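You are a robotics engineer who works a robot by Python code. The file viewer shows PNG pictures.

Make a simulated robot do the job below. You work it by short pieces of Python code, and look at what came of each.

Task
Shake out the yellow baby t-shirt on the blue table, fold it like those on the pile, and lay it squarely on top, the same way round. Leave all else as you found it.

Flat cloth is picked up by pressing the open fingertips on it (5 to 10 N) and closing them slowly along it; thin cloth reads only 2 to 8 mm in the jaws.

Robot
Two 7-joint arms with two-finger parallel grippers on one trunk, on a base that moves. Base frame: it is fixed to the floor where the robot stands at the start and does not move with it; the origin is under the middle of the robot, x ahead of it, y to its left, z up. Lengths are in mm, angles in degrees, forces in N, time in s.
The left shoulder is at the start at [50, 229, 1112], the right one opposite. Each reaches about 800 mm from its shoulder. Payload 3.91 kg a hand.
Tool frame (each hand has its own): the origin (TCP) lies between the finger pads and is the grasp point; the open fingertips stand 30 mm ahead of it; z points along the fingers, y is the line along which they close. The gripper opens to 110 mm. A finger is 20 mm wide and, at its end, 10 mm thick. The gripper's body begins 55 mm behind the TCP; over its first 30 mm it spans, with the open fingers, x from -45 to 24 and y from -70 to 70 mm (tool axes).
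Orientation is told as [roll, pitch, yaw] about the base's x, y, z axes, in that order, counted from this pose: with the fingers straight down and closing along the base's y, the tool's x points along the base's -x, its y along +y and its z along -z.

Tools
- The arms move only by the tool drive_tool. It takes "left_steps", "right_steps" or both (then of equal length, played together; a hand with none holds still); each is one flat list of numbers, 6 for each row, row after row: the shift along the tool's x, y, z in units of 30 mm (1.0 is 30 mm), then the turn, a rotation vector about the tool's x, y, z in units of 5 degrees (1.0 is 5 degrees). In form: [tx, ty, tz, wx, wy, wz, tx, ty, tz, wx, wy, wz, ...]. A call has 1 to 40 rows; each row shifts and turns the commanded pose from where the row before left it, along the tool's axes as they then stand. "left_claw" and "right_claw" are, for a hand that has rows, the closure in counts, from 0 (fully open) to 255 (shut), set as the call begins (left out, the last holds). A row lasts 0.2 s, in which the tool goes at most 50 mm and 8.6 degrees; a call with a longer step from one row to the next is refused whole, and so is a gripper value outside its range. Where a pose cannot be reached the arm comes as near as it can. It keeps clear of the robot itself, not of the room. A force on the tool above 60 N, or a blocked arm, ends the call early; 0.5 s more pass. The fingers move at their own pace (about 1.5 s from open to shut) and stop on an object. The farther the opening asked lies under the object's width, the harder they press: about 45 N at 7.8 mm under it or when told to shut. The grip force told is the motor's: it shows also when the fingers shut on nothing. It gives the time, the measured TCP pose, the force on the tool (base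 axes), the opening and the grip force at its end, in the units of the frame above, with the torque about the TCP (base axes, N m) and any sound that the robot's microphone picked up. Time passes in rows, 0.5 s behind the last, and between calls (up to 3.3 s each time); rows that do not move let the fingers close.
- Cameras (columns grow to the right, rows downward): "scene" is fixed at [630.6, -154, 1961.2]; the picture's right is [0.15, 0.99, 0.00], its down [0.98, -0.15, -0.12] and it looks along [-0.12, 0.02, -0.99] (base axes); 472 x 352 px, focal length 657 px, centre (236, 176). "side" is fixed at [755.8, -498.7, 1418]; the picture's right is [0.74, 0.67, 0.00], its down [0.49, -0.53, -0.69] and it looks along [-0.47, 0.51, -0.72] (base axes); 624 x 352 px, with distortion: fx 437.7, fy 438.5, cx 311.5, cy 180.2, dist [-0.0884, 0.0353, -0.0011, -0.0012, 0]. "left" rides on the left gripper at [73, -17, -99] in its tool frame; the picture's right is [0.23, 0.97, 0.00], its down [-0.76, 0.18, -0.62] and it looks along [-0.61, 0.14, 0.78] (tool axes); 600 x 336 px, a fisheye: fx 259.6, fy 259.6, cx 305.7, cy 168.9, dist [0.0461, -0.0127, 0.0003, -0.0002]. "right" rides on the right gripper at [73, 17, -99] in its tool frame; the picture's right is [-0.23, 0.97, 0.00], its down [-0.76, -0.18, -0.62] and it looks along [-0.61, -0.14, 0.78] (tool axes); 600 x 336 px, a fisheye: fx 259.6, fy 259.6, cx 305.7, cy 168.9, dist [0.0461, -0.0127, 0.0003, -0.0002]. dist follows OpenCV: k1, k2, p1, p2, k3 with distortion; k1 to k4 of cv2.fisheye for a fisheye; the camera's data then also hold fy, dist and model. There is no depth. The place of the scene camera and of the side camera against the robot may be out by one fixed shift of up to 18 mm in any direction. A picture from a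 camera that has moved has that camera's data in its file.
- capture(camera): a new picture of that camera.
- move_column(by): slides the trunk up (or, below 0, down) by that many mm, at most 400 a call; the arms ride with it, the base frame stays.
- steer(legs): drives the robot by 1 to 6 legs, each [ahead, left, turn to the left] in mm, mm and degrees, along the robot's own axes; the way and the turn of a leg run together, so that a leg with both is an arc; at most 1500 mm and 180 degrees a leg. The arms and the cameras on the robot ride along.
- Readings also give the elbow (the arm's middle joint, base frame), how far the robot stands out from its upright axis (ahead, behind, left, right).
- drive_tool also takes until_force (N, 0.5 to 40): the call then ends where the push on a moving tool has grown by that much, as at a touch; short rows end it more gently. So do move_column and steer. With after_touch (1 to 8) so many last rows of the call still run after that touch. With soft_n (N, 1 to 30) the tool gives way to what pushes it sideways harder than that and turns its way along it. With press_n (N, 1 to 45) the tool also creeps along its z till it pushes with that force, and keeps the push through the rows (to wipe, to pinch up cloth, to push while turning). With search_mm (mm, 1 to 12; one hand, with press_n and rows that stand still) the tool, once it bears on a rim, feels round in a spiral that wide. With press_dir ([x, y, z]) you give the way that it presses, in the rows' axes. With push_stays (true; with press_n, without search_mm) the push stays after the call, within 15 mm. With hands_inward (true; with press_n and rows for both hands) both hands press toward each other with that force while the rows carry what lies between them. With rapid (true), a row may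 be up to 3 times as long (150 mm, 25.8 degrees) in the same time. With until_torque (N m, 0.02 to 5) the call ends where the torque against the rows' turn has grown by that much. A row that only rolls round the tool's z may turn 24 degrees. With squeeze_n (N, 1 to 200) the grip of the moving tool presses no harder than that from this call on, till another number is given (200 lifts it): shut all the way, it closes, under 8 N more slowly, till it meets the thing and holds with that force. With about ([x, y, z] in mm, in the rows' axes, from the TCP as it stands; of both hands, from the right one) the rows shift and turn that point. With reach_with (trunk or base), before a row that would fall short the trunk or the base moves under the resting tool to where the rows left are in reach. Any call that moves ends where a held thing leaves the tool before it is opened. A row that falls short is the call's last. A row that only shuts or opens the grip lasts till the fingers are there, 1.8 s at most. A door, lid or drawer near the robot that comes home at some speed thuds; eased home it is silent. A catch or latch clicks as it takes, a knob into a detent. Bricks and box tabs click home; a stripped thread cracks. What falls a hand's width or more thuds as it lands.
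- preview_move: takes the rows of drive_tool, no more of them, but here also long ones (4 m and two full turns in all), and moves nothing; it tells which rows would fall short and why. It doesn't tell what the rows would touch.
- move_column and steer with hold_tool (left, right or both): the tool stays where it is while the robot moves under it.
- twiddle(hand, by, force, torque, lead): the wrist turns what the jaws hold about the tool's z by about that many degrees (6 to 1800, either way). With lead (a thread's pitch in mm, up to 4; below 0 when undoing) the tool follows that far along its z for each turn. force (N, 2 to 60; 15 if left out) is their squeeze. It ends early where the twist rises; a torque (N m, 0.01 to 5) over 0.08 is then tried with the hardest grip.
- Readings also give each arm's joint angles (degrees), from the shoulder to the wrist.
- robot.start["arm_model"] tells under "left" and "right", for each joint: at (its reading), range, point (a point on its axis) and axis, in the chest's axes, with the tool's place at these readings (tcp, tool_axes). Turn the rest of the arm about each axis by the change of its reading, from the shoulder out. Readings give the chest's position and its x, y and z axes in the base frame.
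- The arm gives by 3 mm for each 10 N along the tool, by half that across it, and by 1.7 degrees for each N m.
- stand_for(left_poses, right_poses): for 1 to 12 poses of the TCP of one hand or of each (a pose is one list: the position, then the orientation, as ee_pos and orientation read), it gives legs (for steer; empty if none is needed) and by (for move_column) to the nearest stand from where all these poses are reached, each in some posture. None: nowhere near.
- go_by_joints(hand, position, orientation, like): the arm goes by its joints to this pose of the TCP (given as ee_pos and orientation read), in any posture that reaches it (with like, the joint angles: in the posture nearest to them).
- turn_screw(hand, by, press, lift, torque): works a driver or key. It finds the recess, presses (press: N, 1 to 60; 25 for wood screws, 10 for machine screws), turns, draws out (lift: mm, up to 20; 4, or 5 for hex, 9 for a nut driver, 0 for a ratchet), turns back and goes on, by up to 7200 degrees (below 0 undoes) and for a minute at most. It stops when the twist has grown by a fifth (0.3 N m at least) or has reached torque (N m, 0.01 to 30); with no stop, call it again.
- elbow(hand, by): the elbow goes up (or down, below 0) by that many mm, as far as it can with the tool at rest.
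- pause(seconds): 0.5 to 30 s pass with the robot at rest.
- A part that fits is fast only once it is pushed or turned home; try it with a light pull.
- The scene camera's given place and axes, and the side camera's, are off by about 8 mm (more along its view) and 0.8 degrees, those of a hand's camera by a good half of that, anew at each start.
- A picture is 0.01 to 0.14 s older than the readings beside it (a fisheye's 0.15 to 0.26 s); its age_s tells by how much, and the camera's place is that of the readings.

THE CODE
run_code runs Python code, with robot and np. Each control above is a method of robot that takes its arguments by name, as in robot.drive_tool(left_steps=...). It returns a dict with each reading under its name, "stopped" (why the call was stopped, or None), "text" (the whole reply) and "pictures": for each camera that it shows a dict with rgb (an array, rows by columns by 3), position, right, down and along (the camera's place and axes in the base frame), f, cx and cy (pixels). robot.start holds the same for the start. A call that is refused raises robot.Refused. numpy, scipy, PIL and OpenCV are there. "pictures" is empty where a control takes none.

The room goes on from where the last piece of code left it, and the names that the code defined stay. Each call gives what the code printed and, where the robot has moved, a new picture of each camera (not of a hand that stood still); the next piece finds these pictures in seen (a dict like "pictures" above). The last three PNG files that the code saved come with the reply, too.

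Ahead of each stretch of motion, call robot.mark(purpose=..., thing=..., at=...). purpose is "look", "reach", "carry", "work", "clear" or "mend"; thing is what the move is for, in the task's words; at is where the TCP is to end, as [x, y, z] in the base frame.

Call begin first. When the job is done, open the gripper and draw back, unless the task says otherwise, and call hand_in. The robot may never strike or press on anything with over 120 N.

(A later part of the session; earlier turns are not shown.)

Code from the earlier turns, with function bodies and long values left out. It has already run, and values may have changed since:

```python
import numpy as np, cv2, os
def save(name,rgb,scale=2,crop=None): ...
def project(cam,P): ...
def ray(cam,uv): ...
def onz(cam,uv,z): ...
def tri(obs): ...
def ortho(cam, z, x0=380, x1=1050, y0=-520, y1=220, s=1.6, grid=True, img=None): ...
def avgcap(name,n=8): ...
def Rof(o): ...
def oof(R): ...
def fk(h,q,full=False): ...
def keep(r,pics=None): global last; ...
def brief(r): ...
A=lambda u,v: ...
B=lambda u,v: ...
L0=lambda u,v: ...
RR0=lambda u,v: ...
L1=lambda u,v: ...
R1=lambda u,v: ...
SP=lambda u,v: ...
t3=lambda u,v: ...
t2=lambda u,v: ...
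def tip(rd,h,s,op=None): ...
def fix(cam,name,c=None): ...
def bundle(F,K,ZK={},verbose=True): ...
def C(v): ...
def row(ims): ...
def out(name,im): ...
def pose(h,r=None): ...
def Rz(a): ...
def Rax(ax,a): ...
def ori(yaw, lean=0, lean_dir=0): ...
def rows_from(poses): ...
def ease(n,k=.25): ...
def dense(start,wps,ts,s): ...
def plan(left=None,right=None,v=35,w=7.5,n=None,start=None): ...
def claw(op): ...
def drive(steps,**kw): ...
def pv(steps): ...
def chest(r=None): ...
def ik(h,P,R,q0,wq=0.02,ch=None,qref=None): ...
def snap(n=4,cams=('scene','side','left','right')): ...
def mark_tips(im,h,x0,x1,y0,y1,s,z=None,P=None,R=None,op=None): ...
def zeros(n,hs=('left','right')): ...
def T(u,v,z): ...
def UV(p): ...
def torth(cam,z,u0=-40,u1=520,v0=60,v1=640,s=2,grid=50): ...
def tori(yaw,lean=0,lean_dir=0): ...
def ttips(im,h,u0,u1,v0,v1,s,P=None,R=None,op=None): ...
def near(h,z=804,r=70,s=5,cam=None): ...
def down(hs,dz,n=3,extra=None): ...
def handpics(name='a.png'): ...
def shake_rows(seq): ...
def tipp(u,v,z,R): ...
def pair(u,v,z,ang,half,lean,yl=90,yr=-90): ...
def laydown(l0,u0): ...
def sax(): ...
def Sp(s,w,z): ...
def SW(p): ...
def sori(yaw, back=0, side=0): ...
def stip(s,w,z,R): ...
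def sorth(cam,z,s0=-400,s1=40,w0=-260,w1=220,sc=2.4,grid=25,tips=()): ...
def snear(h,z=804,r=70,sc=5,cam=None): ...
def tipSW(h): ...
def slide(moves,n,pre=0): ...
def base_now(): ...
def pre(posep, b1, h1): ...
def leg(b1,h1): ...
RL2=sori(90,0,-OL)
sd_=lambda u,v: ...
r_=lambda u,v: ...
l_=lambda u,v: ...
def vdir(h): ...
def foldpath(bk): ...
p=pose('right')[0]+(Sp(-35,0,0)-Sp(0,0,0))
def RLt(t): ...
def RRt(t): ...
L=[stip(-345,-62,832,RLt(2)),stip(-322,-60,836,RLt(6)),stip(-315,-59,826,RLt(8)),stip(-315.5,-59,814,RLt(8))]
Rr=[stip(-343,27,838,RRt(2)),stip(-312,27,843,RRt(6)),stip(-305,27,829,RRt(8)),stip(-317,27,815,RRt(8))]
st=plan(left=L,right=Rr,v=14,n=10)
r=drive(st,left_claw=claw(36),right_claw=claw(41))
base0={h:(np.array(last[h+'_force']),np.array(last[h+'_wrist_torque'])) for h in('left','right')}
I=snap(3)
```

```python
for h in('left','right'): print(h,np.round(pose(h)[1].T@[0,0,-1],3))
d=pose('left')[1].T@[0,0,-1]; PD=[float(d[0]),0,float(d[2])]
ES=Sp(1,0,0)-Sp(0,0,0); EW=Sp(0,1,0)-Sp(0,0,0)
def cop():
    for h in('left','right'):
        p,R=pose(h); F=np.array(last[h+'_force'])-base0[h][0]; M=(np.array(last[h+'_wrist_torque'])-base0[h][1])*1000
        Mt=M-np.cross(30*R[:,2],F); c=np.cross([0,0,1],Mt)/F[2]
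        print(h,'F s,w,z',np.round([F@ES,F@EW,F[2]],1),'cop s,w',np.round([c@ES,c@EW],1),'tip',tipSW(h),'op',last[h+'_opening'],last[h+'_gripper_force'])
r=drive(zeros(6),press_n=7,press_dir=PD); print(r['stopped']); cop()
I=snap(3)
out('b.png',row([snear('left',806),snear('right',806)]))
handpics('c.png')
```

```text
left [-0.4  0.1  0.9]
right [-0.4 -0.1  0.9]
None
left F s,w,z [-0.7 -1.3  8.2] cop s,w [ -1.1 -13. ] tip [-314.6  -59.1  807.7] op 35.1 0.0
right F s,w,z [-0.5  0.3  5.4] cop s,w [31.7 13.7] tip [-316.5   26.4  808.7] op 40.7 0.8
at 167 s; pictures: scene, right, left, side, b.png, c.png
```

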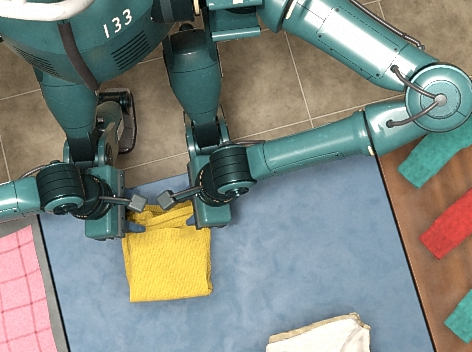

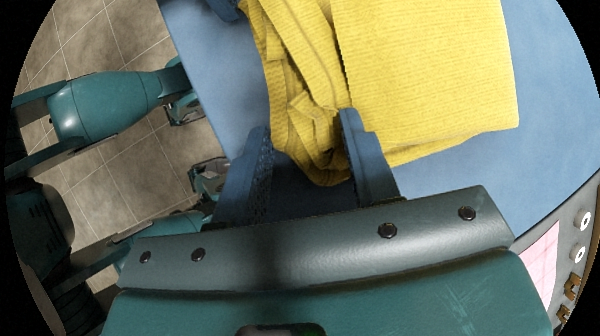

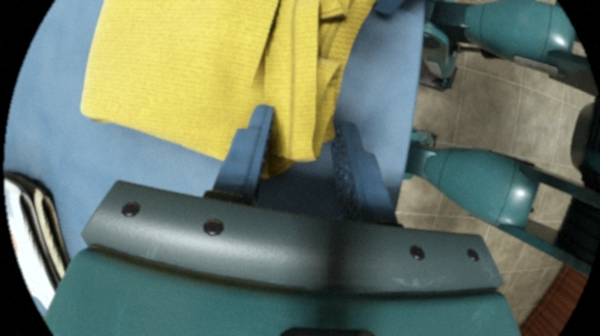

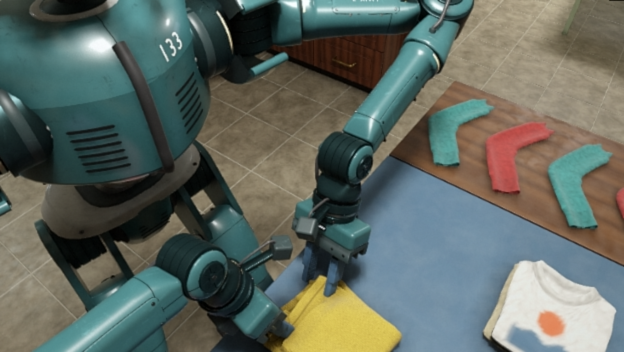

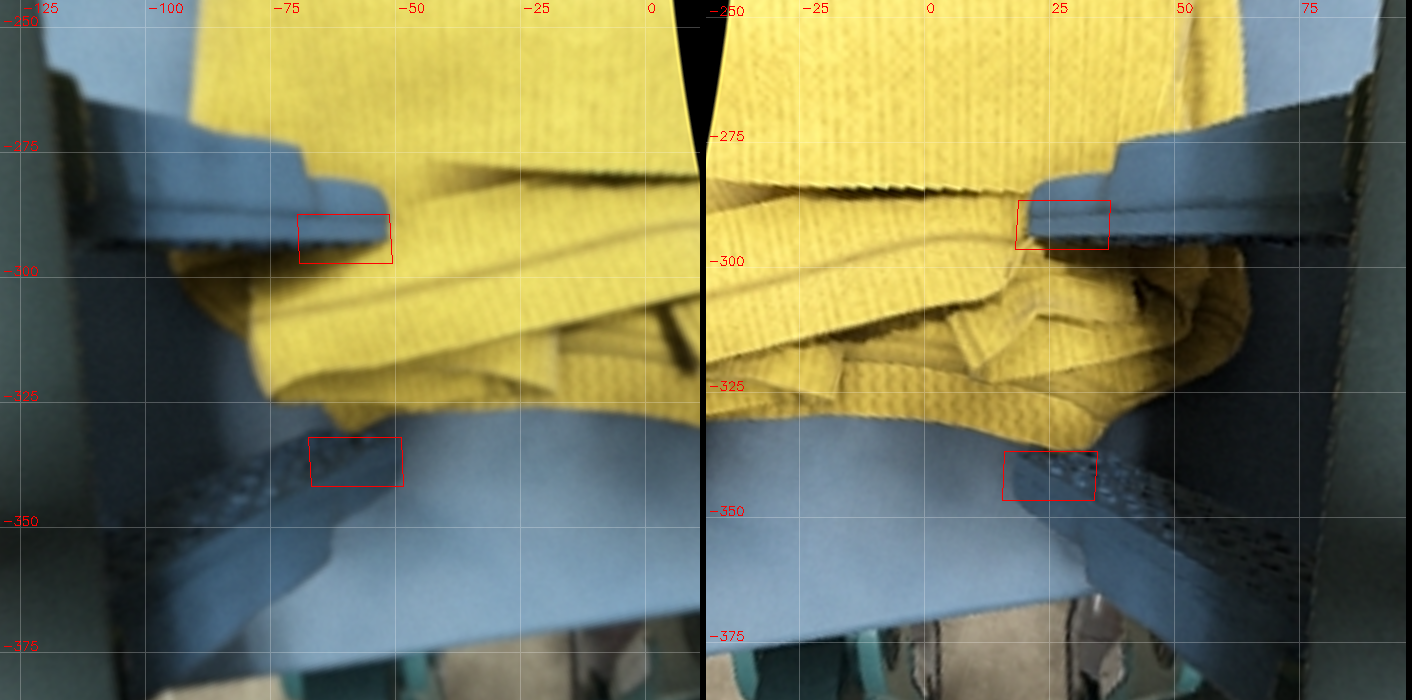

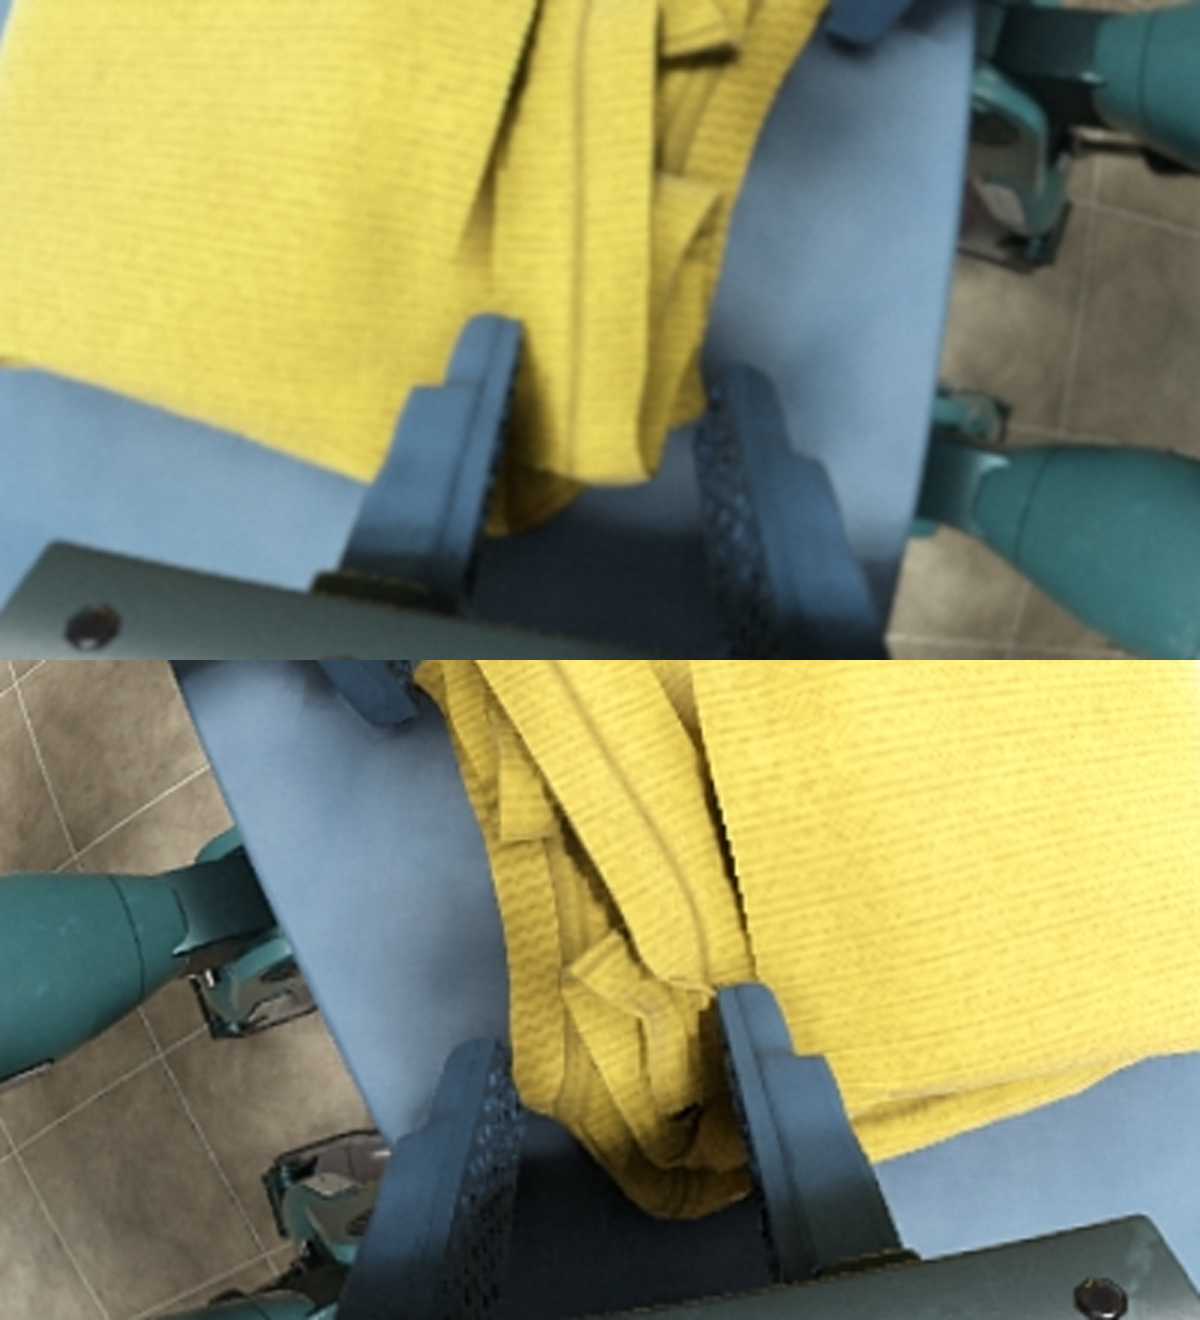

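```python
def rel(h,ds,dz,R1,n):
    p,R=pose(h); t=tipSW(h); q=stip(t[0]+ds,t[1],t[2]+dz,R1)
    return [float(x) for x in rows_from(dense((p,R),[q],np.array([0,1.]),np.linspace(0,1,n+1))).ravel()]
import inspect
st={'left_steps':rel('left',5,.5,RLt(12.5),2)+[0.]*12,'right_steps':rel('right',6,.5,RRt(15.5),2)+[0.]*12}
print(np.round(np.reshape(st['left_steps'],(-1,6)),2),np.round(np.reshape(st['right_steps'],(-1,6)),2)); pv(st)
```

```text
[[ 0.  -0.   0.   0.4  0.  -0. ]
 [ 0.  -0.   0.   0.4  0.  -0. ]
 [ 0.   0.   0.   0.   0.   0. ]
 [ 0.   0.   0.   0.   0.   0. ]] [[ 0.   0.   0.  -0.7 -0.   0. ]
 [ 0.   0.   0.  -0.7 -0.   0. ]
 [ 0.   0.   0.   0.   0.   0. ]
 [ 0.   0.   0.   0.   0.   0. ]]
4 rows: every row is in reach
at 167 s; pictures: scene, side
```

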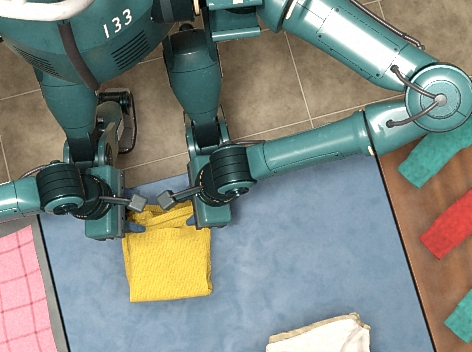

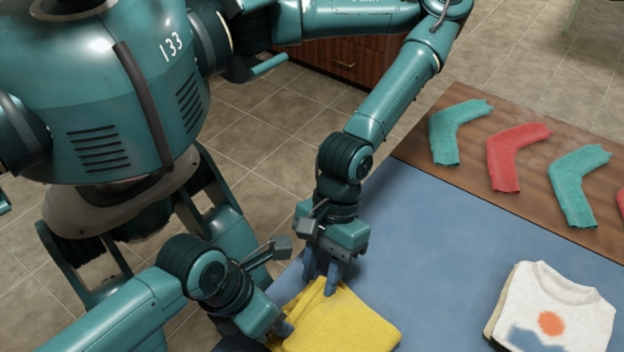

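```python
st={'left_steps':rel('left',2,2,RLt(12.5),2)+[0.]*12,'right_steps':rel('right',2,3,RRt(15.5),2)+[0.]*12}
r=drive(st,press_n=8,press_dir=PD); print(r['stopped']); cop()
st={'left_steps':rel('left',3,-1.3,pose('left')[1],1)+[0.]*12,'right_steps':rel('right',4,-2.2,pose('right')[1],1)+[0.]*12}
r=drive(st,press_n=8,press_dir=PD,left_claw=claw(22),right_claw=claw(23)); print(r['stopped']); cop()
I=snap(3)
out('b.png',row([snear('left',806),snear('right',806)]))
handpics('c.png')
```

```text
None
left F s,w,z [-4.4 -5.9  9.2] cop s,w [-21.1  -8.6] tip [-314.7  -60.1  809.1] op 35.5 0.5
right F s,w,z [-2.4  2.4  8.3] cop s,w [-22.5   7.5] tip [-316.1   26.8  809.2] op 40.3 0.0
None
left F s,w,z [-2.6 -2.1  4.8] cop s,w [ -4.8 -13.1] tip [-310.   -59.3  807.8] op 21.1 0.9
right F s,w,z [-0.2  0.6  6. ] cop s,w [18.2 15.3] tip [-309.8   27.1  808.5] op 20.4 2.0
at 168 s; pictures: scene, right, left, side, b.png, c.png
```

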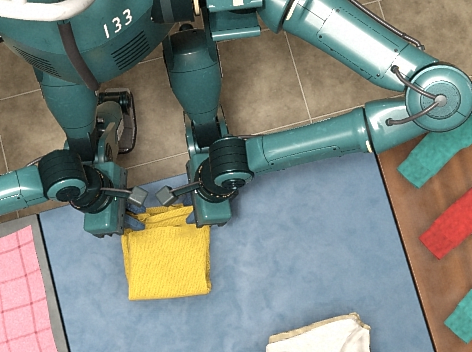

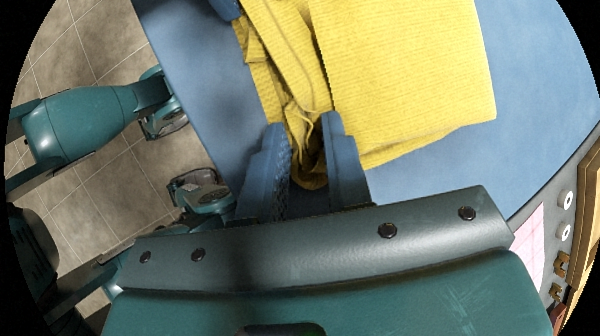

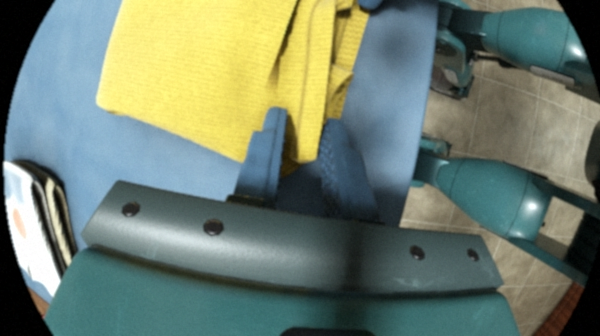

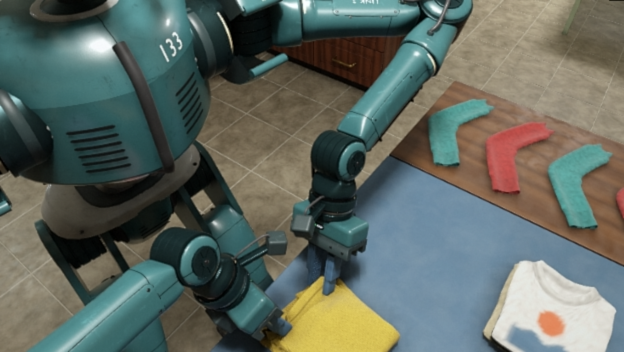

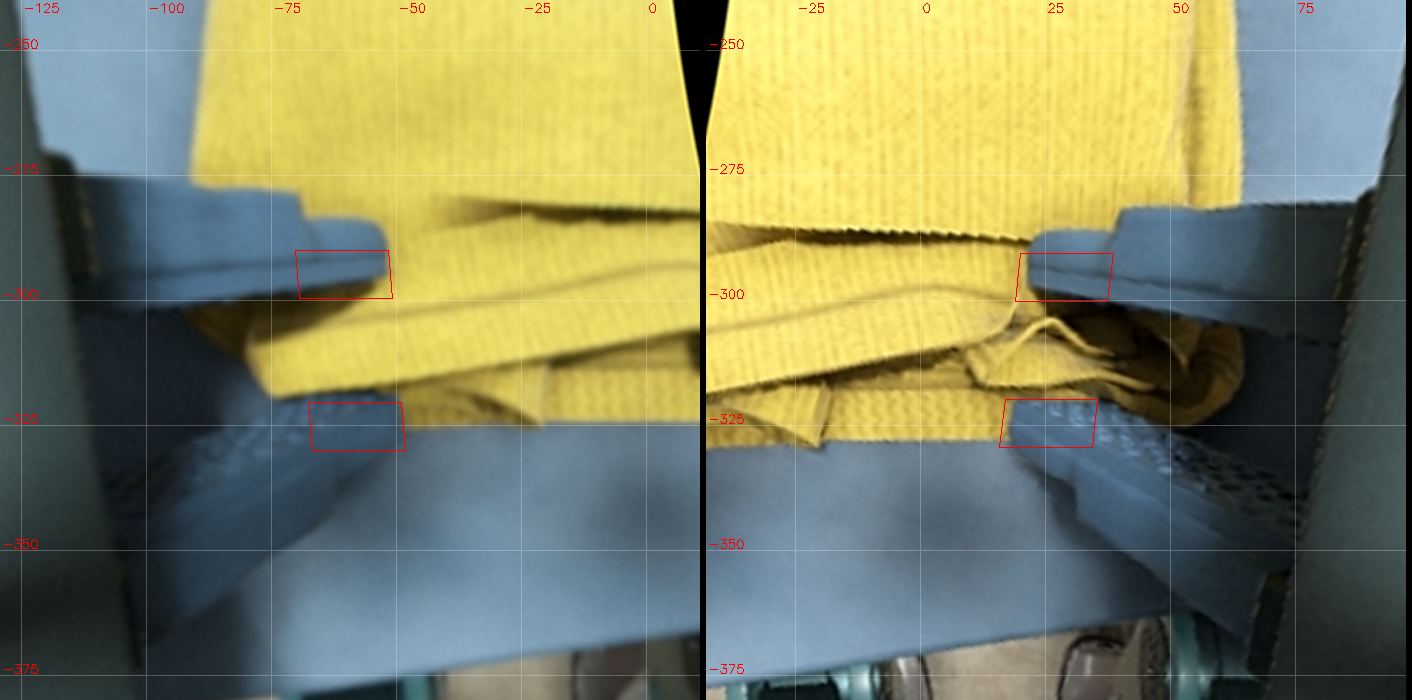

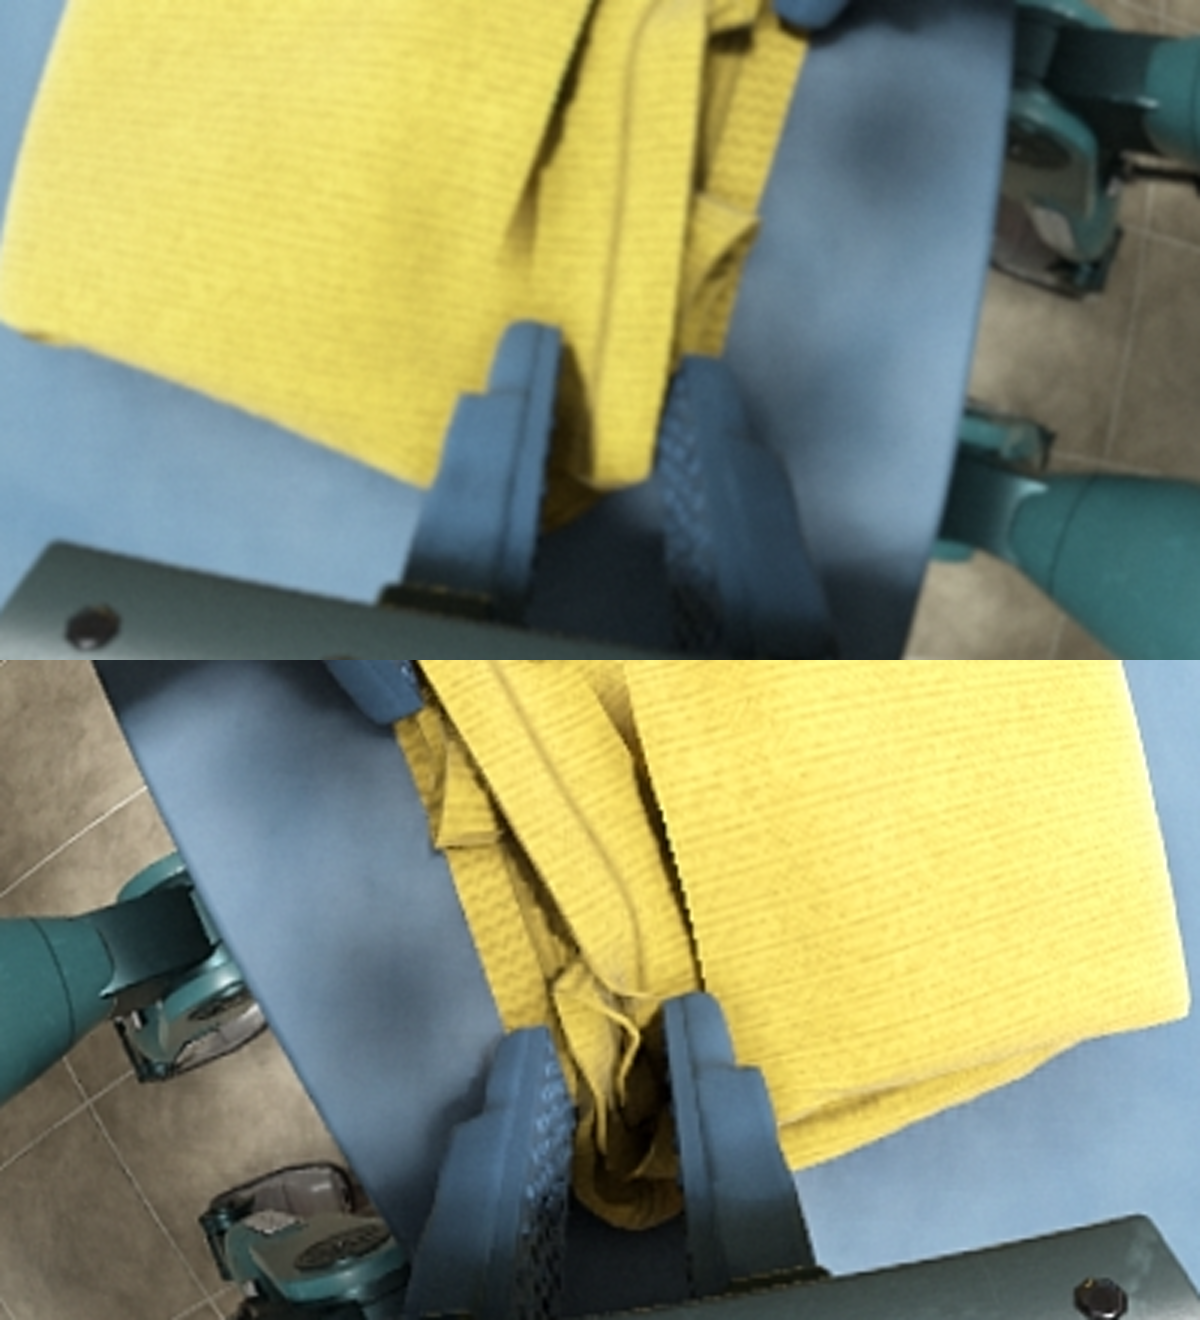

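```python
st={'left_steps':rel('left',4,2,RLt(19),2)+[0.]*12,'right_steps':rel('right',4,2.2,RRt(25),2)+[0.]*12}
t=robot.preview_move(**st)['text']; print(t)
if 'every row' in t:
    r=drive(st,press_n=8,press_dir=PD); print(r['stopped']); cop()
    st={'left_steps':rel('left',2,-2.2,pose('left')[1],1)+[0.]*18,'right_steps':rel('right',2,-2.6,pose('right')[1],1)+[0.]*18}
    r=drive(st,press_n=8,press_dir=PD,left_claw=255,right_claw=255); print(r['stopped']); cop(); brief(r)
    I=snap(3)
    out('b.png',row([snear('left',806),snear('right',806)]))
    handpics('c.png')
```

```text
every row is in reach
None
left F s,w,z [-6.3 -2.6  6.8] cop s,w [-20.8 -12.2] tip [-308.5  -59.5  809.7] op 21.5 1.9
right F s,w,z [-1.7  2.9  8.6] cop s,w [-15.4   9. ] tip [-306.5   27.5  810.1] op 22.2 0.1
None
left F s,w,z [ 0.7 -0.5  7.2] cop s,w [  4.  -11.1] tip [-302.1  -59.5  808.7] op 3.7 45.2
right F s,w,z [-0.4  0.   7. ] cop s,w [18.7  8.9] tip [-303.9   26.6  808.4] op 4.1 45.4
stopped None; t 171.3
left_ee_pos [529.3, -222.9, 834.8]; left_orientation [-19.8, 22.6, 87.4]; left_force [0.9, 0.4, 7.6]; left_opening 3.7; left_gripper_force 45.2; left_joint angles [88.4, 54.0, -116.0, 139.1, -136.2, 52.7, 13.7]
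right_ee_pos [520.3, -329.9, 833.6]; right_orientation [25.1, 22.2, -92.3]; right_force [-0.3, 0.4, 7.3]; right_opening 4.1; right_gripper_force 45.4; right_joint angles [77.2, 25.1, -104.9, 131.2, -144.7, 73.2, 30.9]
robot x, y, heading [185.8, -327.2, -2.2]; chest position [188.5, -324.6, 1107.1];
at 171 s; pictures: scene, right, left, side, b.png, c.png
```

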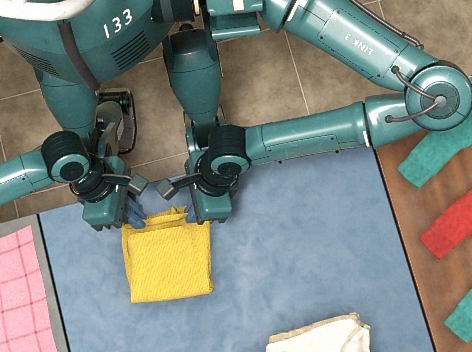

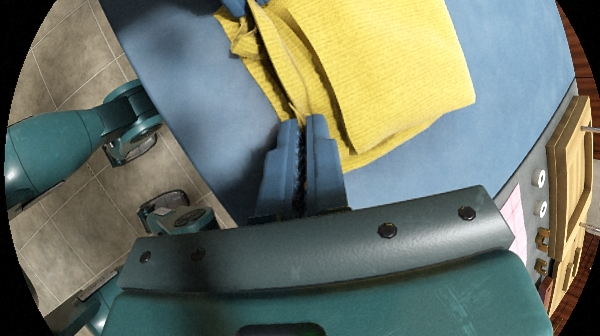

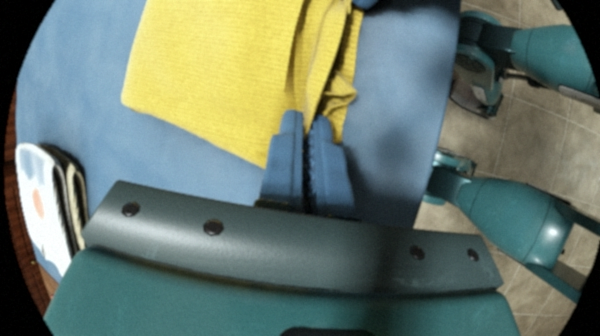

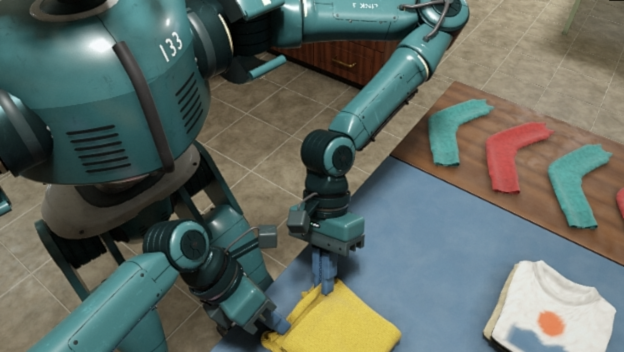

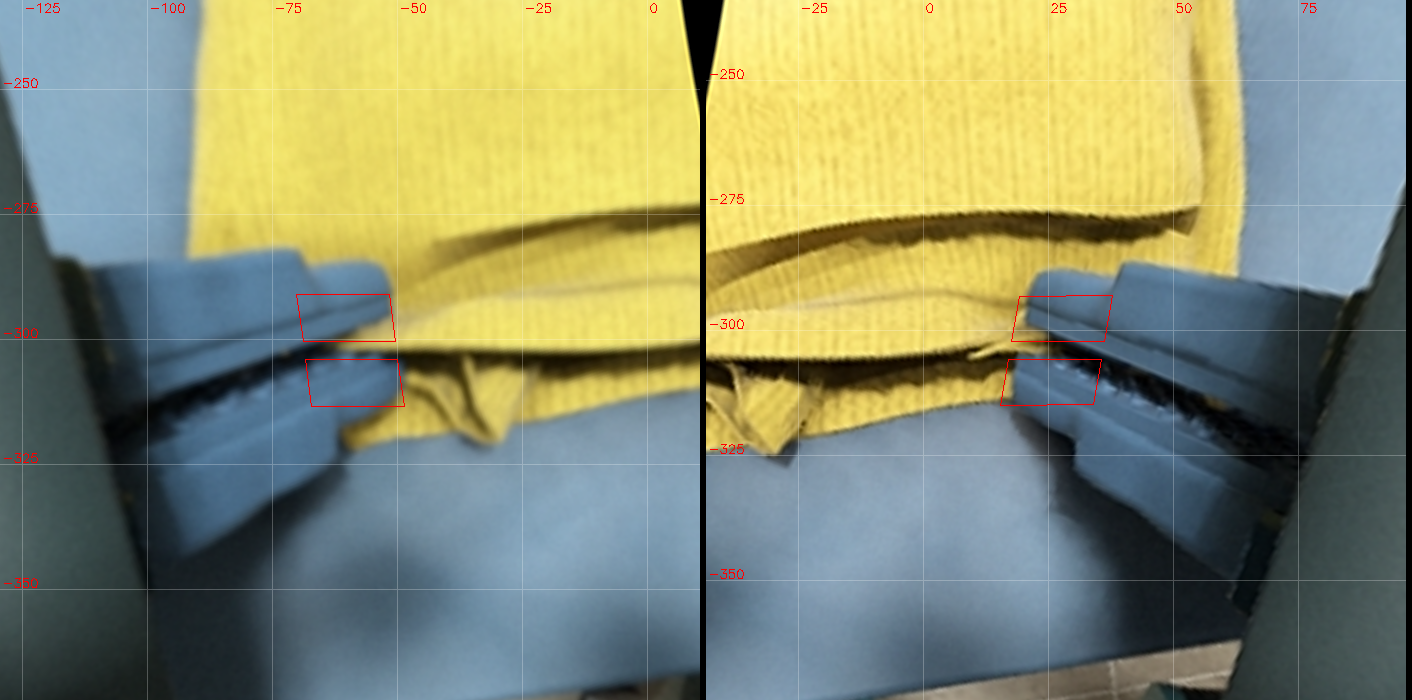

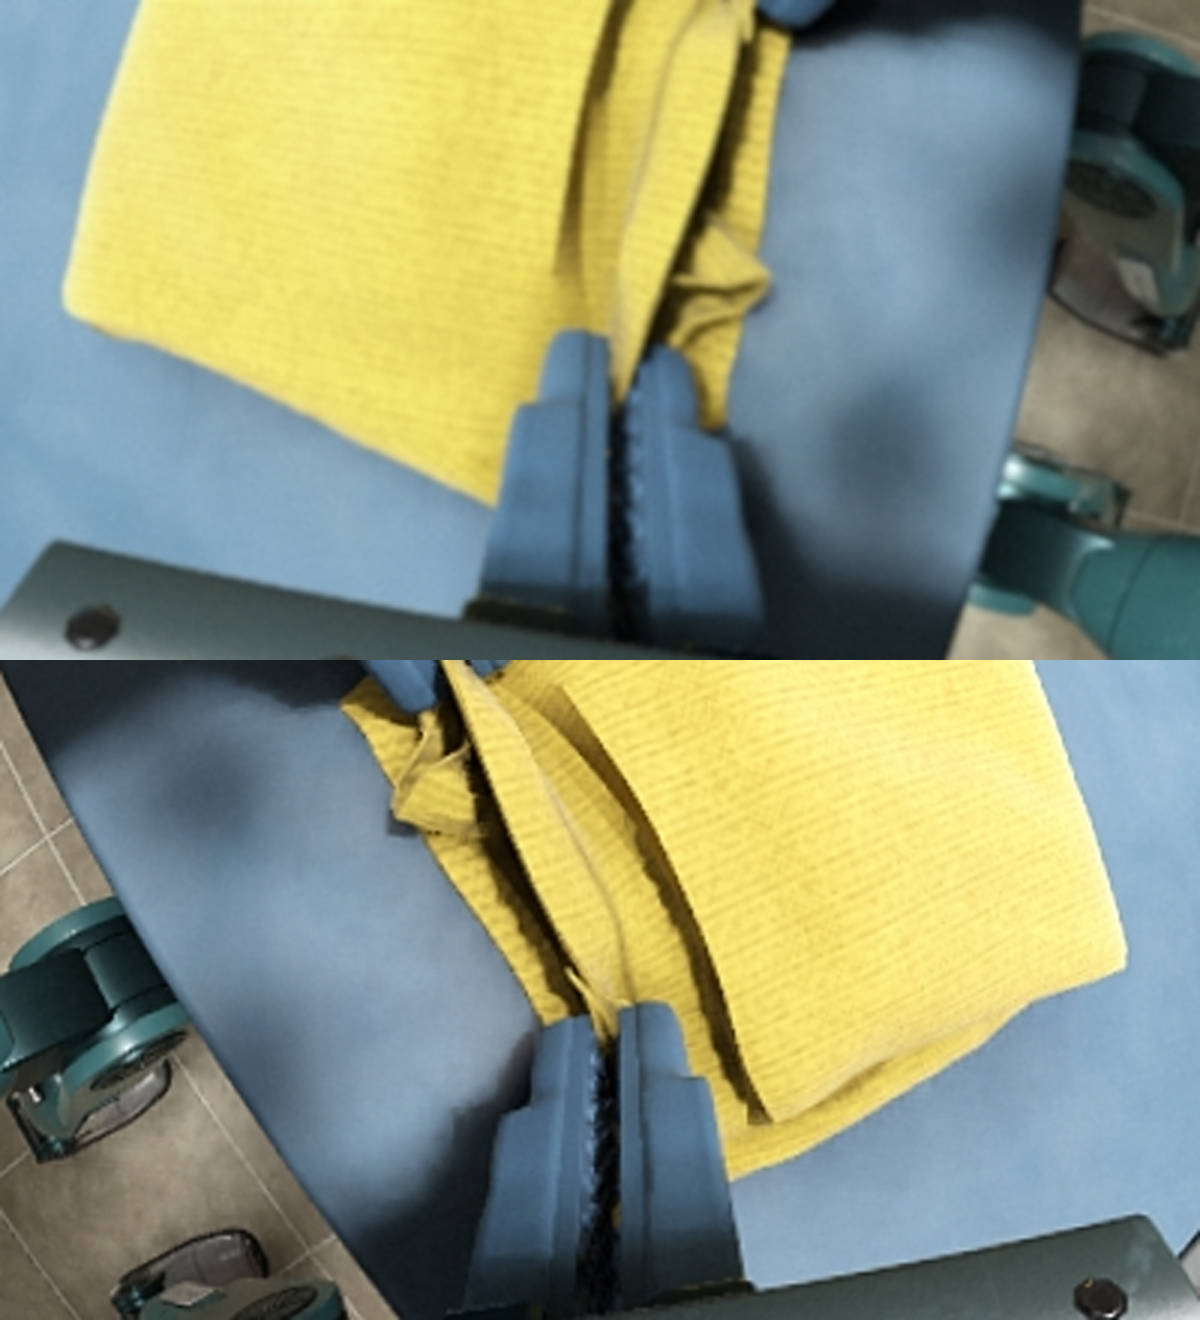

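```python
robot.mark(purpose='carry',thing='folded yellow baby t-shirt',at=[float(x) for x in stip(-200,-60,1010,RL2)[0]])
st=plan(left=[stip(-300,-60,824,RLt(18)),stip(-290,-60,852,RLt(13))],right=[stip(-302,27,824,RRt(23)),stip(-292,27,852,RRt(16))],n=5)
r=drive(st); brief(r); print(tipSW('left'),tipSW('right'))
I=snap(3)
out('a.png',row([sorth(I['scene'],815,-380,-130,-140,100,2.8),sorth(I['side'],815,-380,-130,-140,100,2.8)]))
handpics('c.png')
```

```text
stopped None; t 172.9
left_ee_pos [544.4, -224.4, 876.7]; left_orientation [-12.5, 21.6, 87.4]; left_force [-0.2, -0.2, 0.3]; left_opening 3.7; left_gripper_force 45.3; left_joint angles [98.2, 53.5, -112.5, 135.1, -109.6, 52.8, -1.0]
right_ee_pos [537.0, -331.2, 875.7]; right_orientation [15.7, 21.8, -92.5]; right_force [-0.2, 0.5, -0.2]; right_opening 3.7; right_gripper_force 45.5; right_joint angles [83.8, 28.0, -97.3, 127.7, -121.6, 68.1, 18.7]
robot x, y, heading [185.8, -327.3, -2.2]; chest position [189.2, -324.8, 1107.1]; 
[-290.7  -58.8  849.5] [-291.7   26.8  848.9]
at 173 s; pictures: scene, right, left, side, a.png, c.png
```

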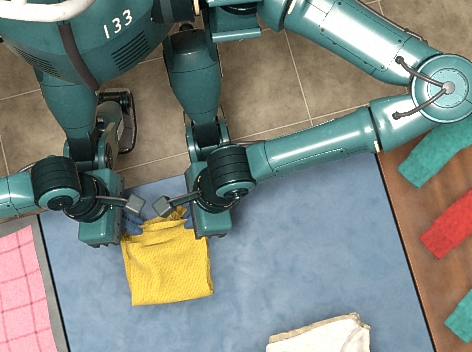

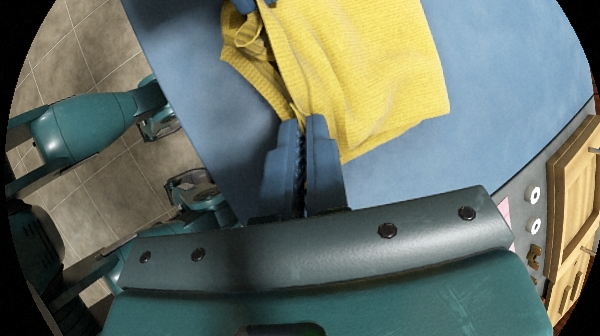

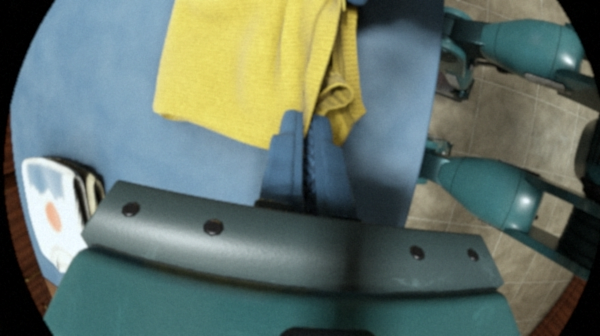

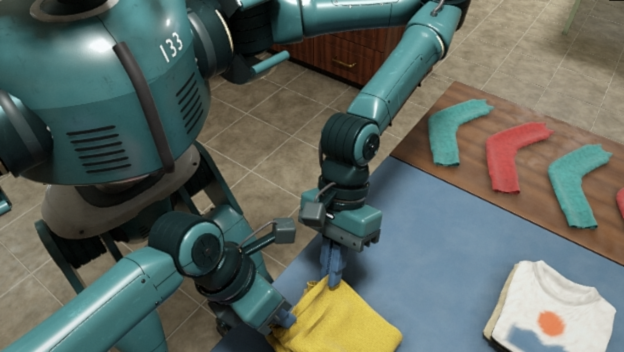

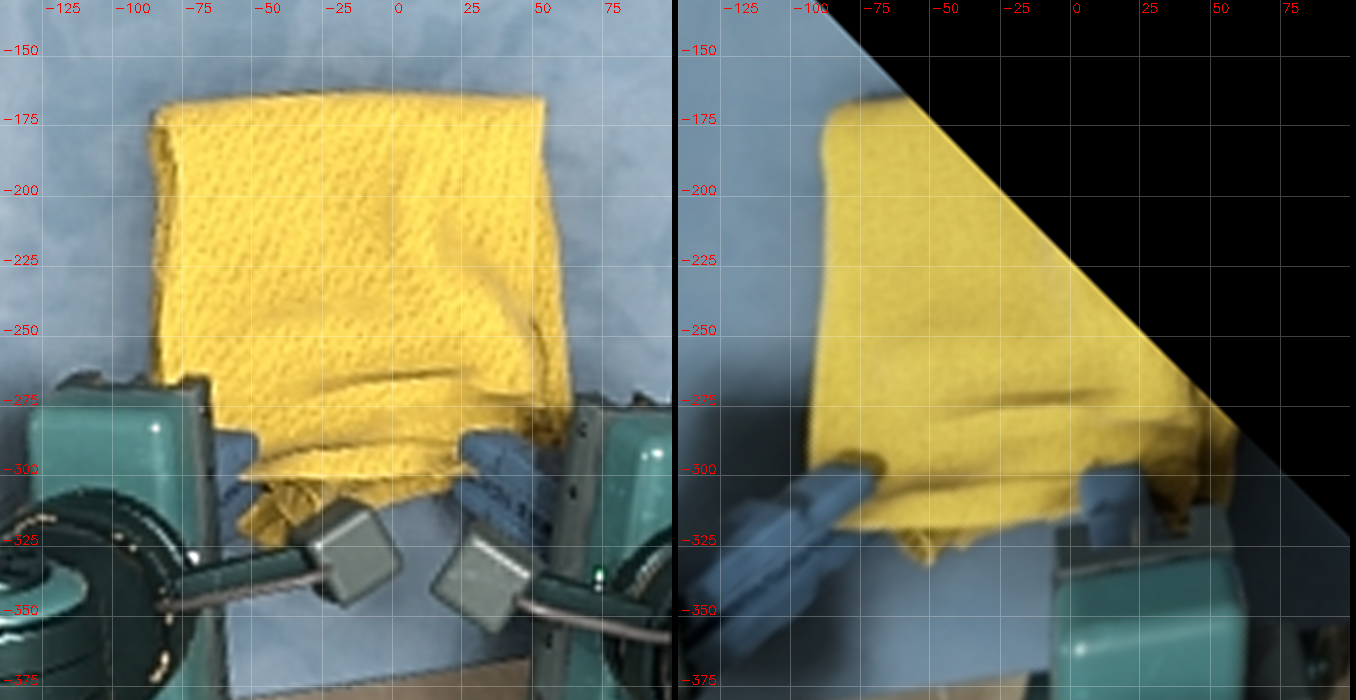

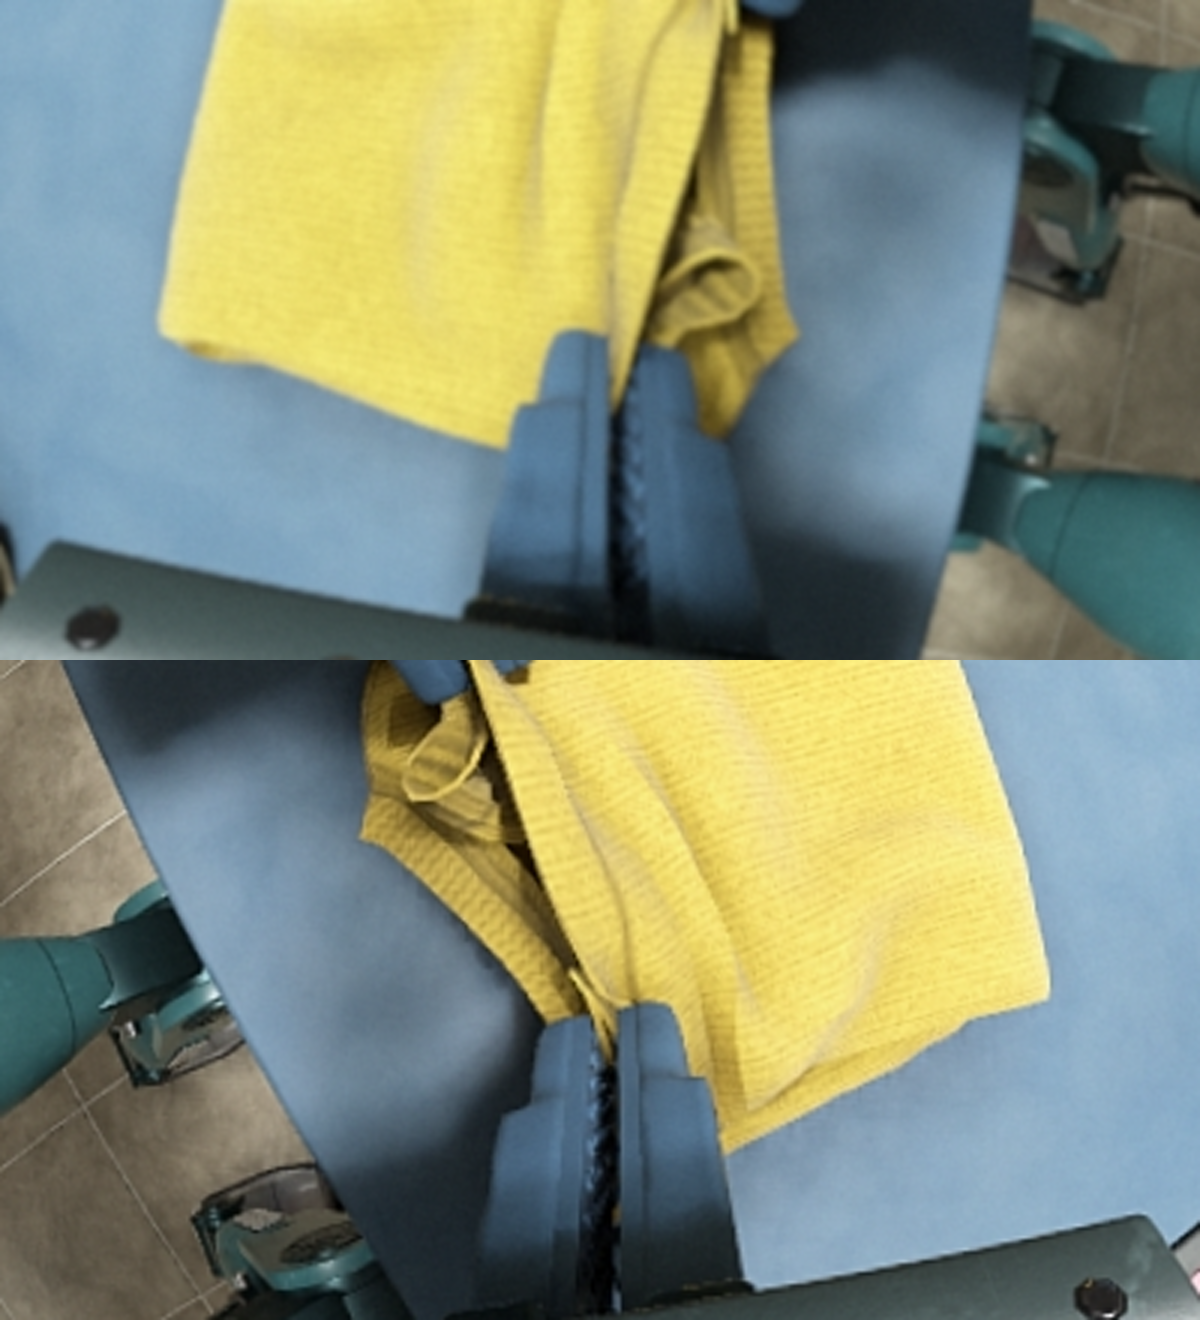

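```python
def RLx(t,sd): return sori(90,t,-sd)
def RRx(t,sd): return sori(-90,t,sd)
robot.mark(purpose='mend',thing='collar end of the folded yellow baby t-shirt',at=[float(x) for x in stip(-302,-51,810,RLx(8,18))[0]])
st=plan(left=[stip(-291,-61,824,RLx(10,21))],right=[stip(-304,29,814,RRx(20,30))],n=4); pv(st)
r=drive(st); print(r['stopped'],tipSW('left'),tipSW('right'))
st=plan(left=[stip(-294,-59,829,RLx(8,20)),stip(-302,-53,829,RLx(6,18))],n=4); pv(st)
r=drive(st,left_claw=claw(42)); brief(r); print(tipSW('left'),tipSW('right'))
I=snap(3)
out('a.png',row([sorth(I['scene'],812,-380,-130,-140,100,2.8),sorth(I['side'],812,-380,-130,-140,100,2.8)]))
out('b.png',row([snear('left',804),snear('right',806)]))
handpics('c.png')
```

```text
4 rows: every row is in reach
None [-291.7  -61.7  823. ] [-303.8   29.5  814.3]
4 rows: every row is in reach
stopped None; t 175.4
left_ee_pos [537.0, -231.6, 858.1]; left_orientation [-5.8, 18.0, 87.5]; left_force [-0.1, -0.2, 0.1]; left_opening 41.8; left_gripper_force 0.1; left_joint angles [98.2, 47.9, -114.5, 130.8, -102.4, 54.0, -4.3]
right_ee_pos [522.1, -336.7, 838.8]; right_orientation [20.3, 30.0, -92.5]; right_force [0.1, 0.6, 3.1]; right_opening 3.7; right_gripper_force 45.2; right_joint angles [75.0, 33.1, -102.2, 132.3, -142.8, 62.0, 26.6]
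robot x, y, heading [185.8, -327.3, -2.2]; chest position [189.2, -324.9, 1107.3]; 
[-301.2  -52.8  829.7] [-304.1   29.6  814.4]
at 175 s; pictures: scene, right, left, side, a.png, b.png, c.png
```

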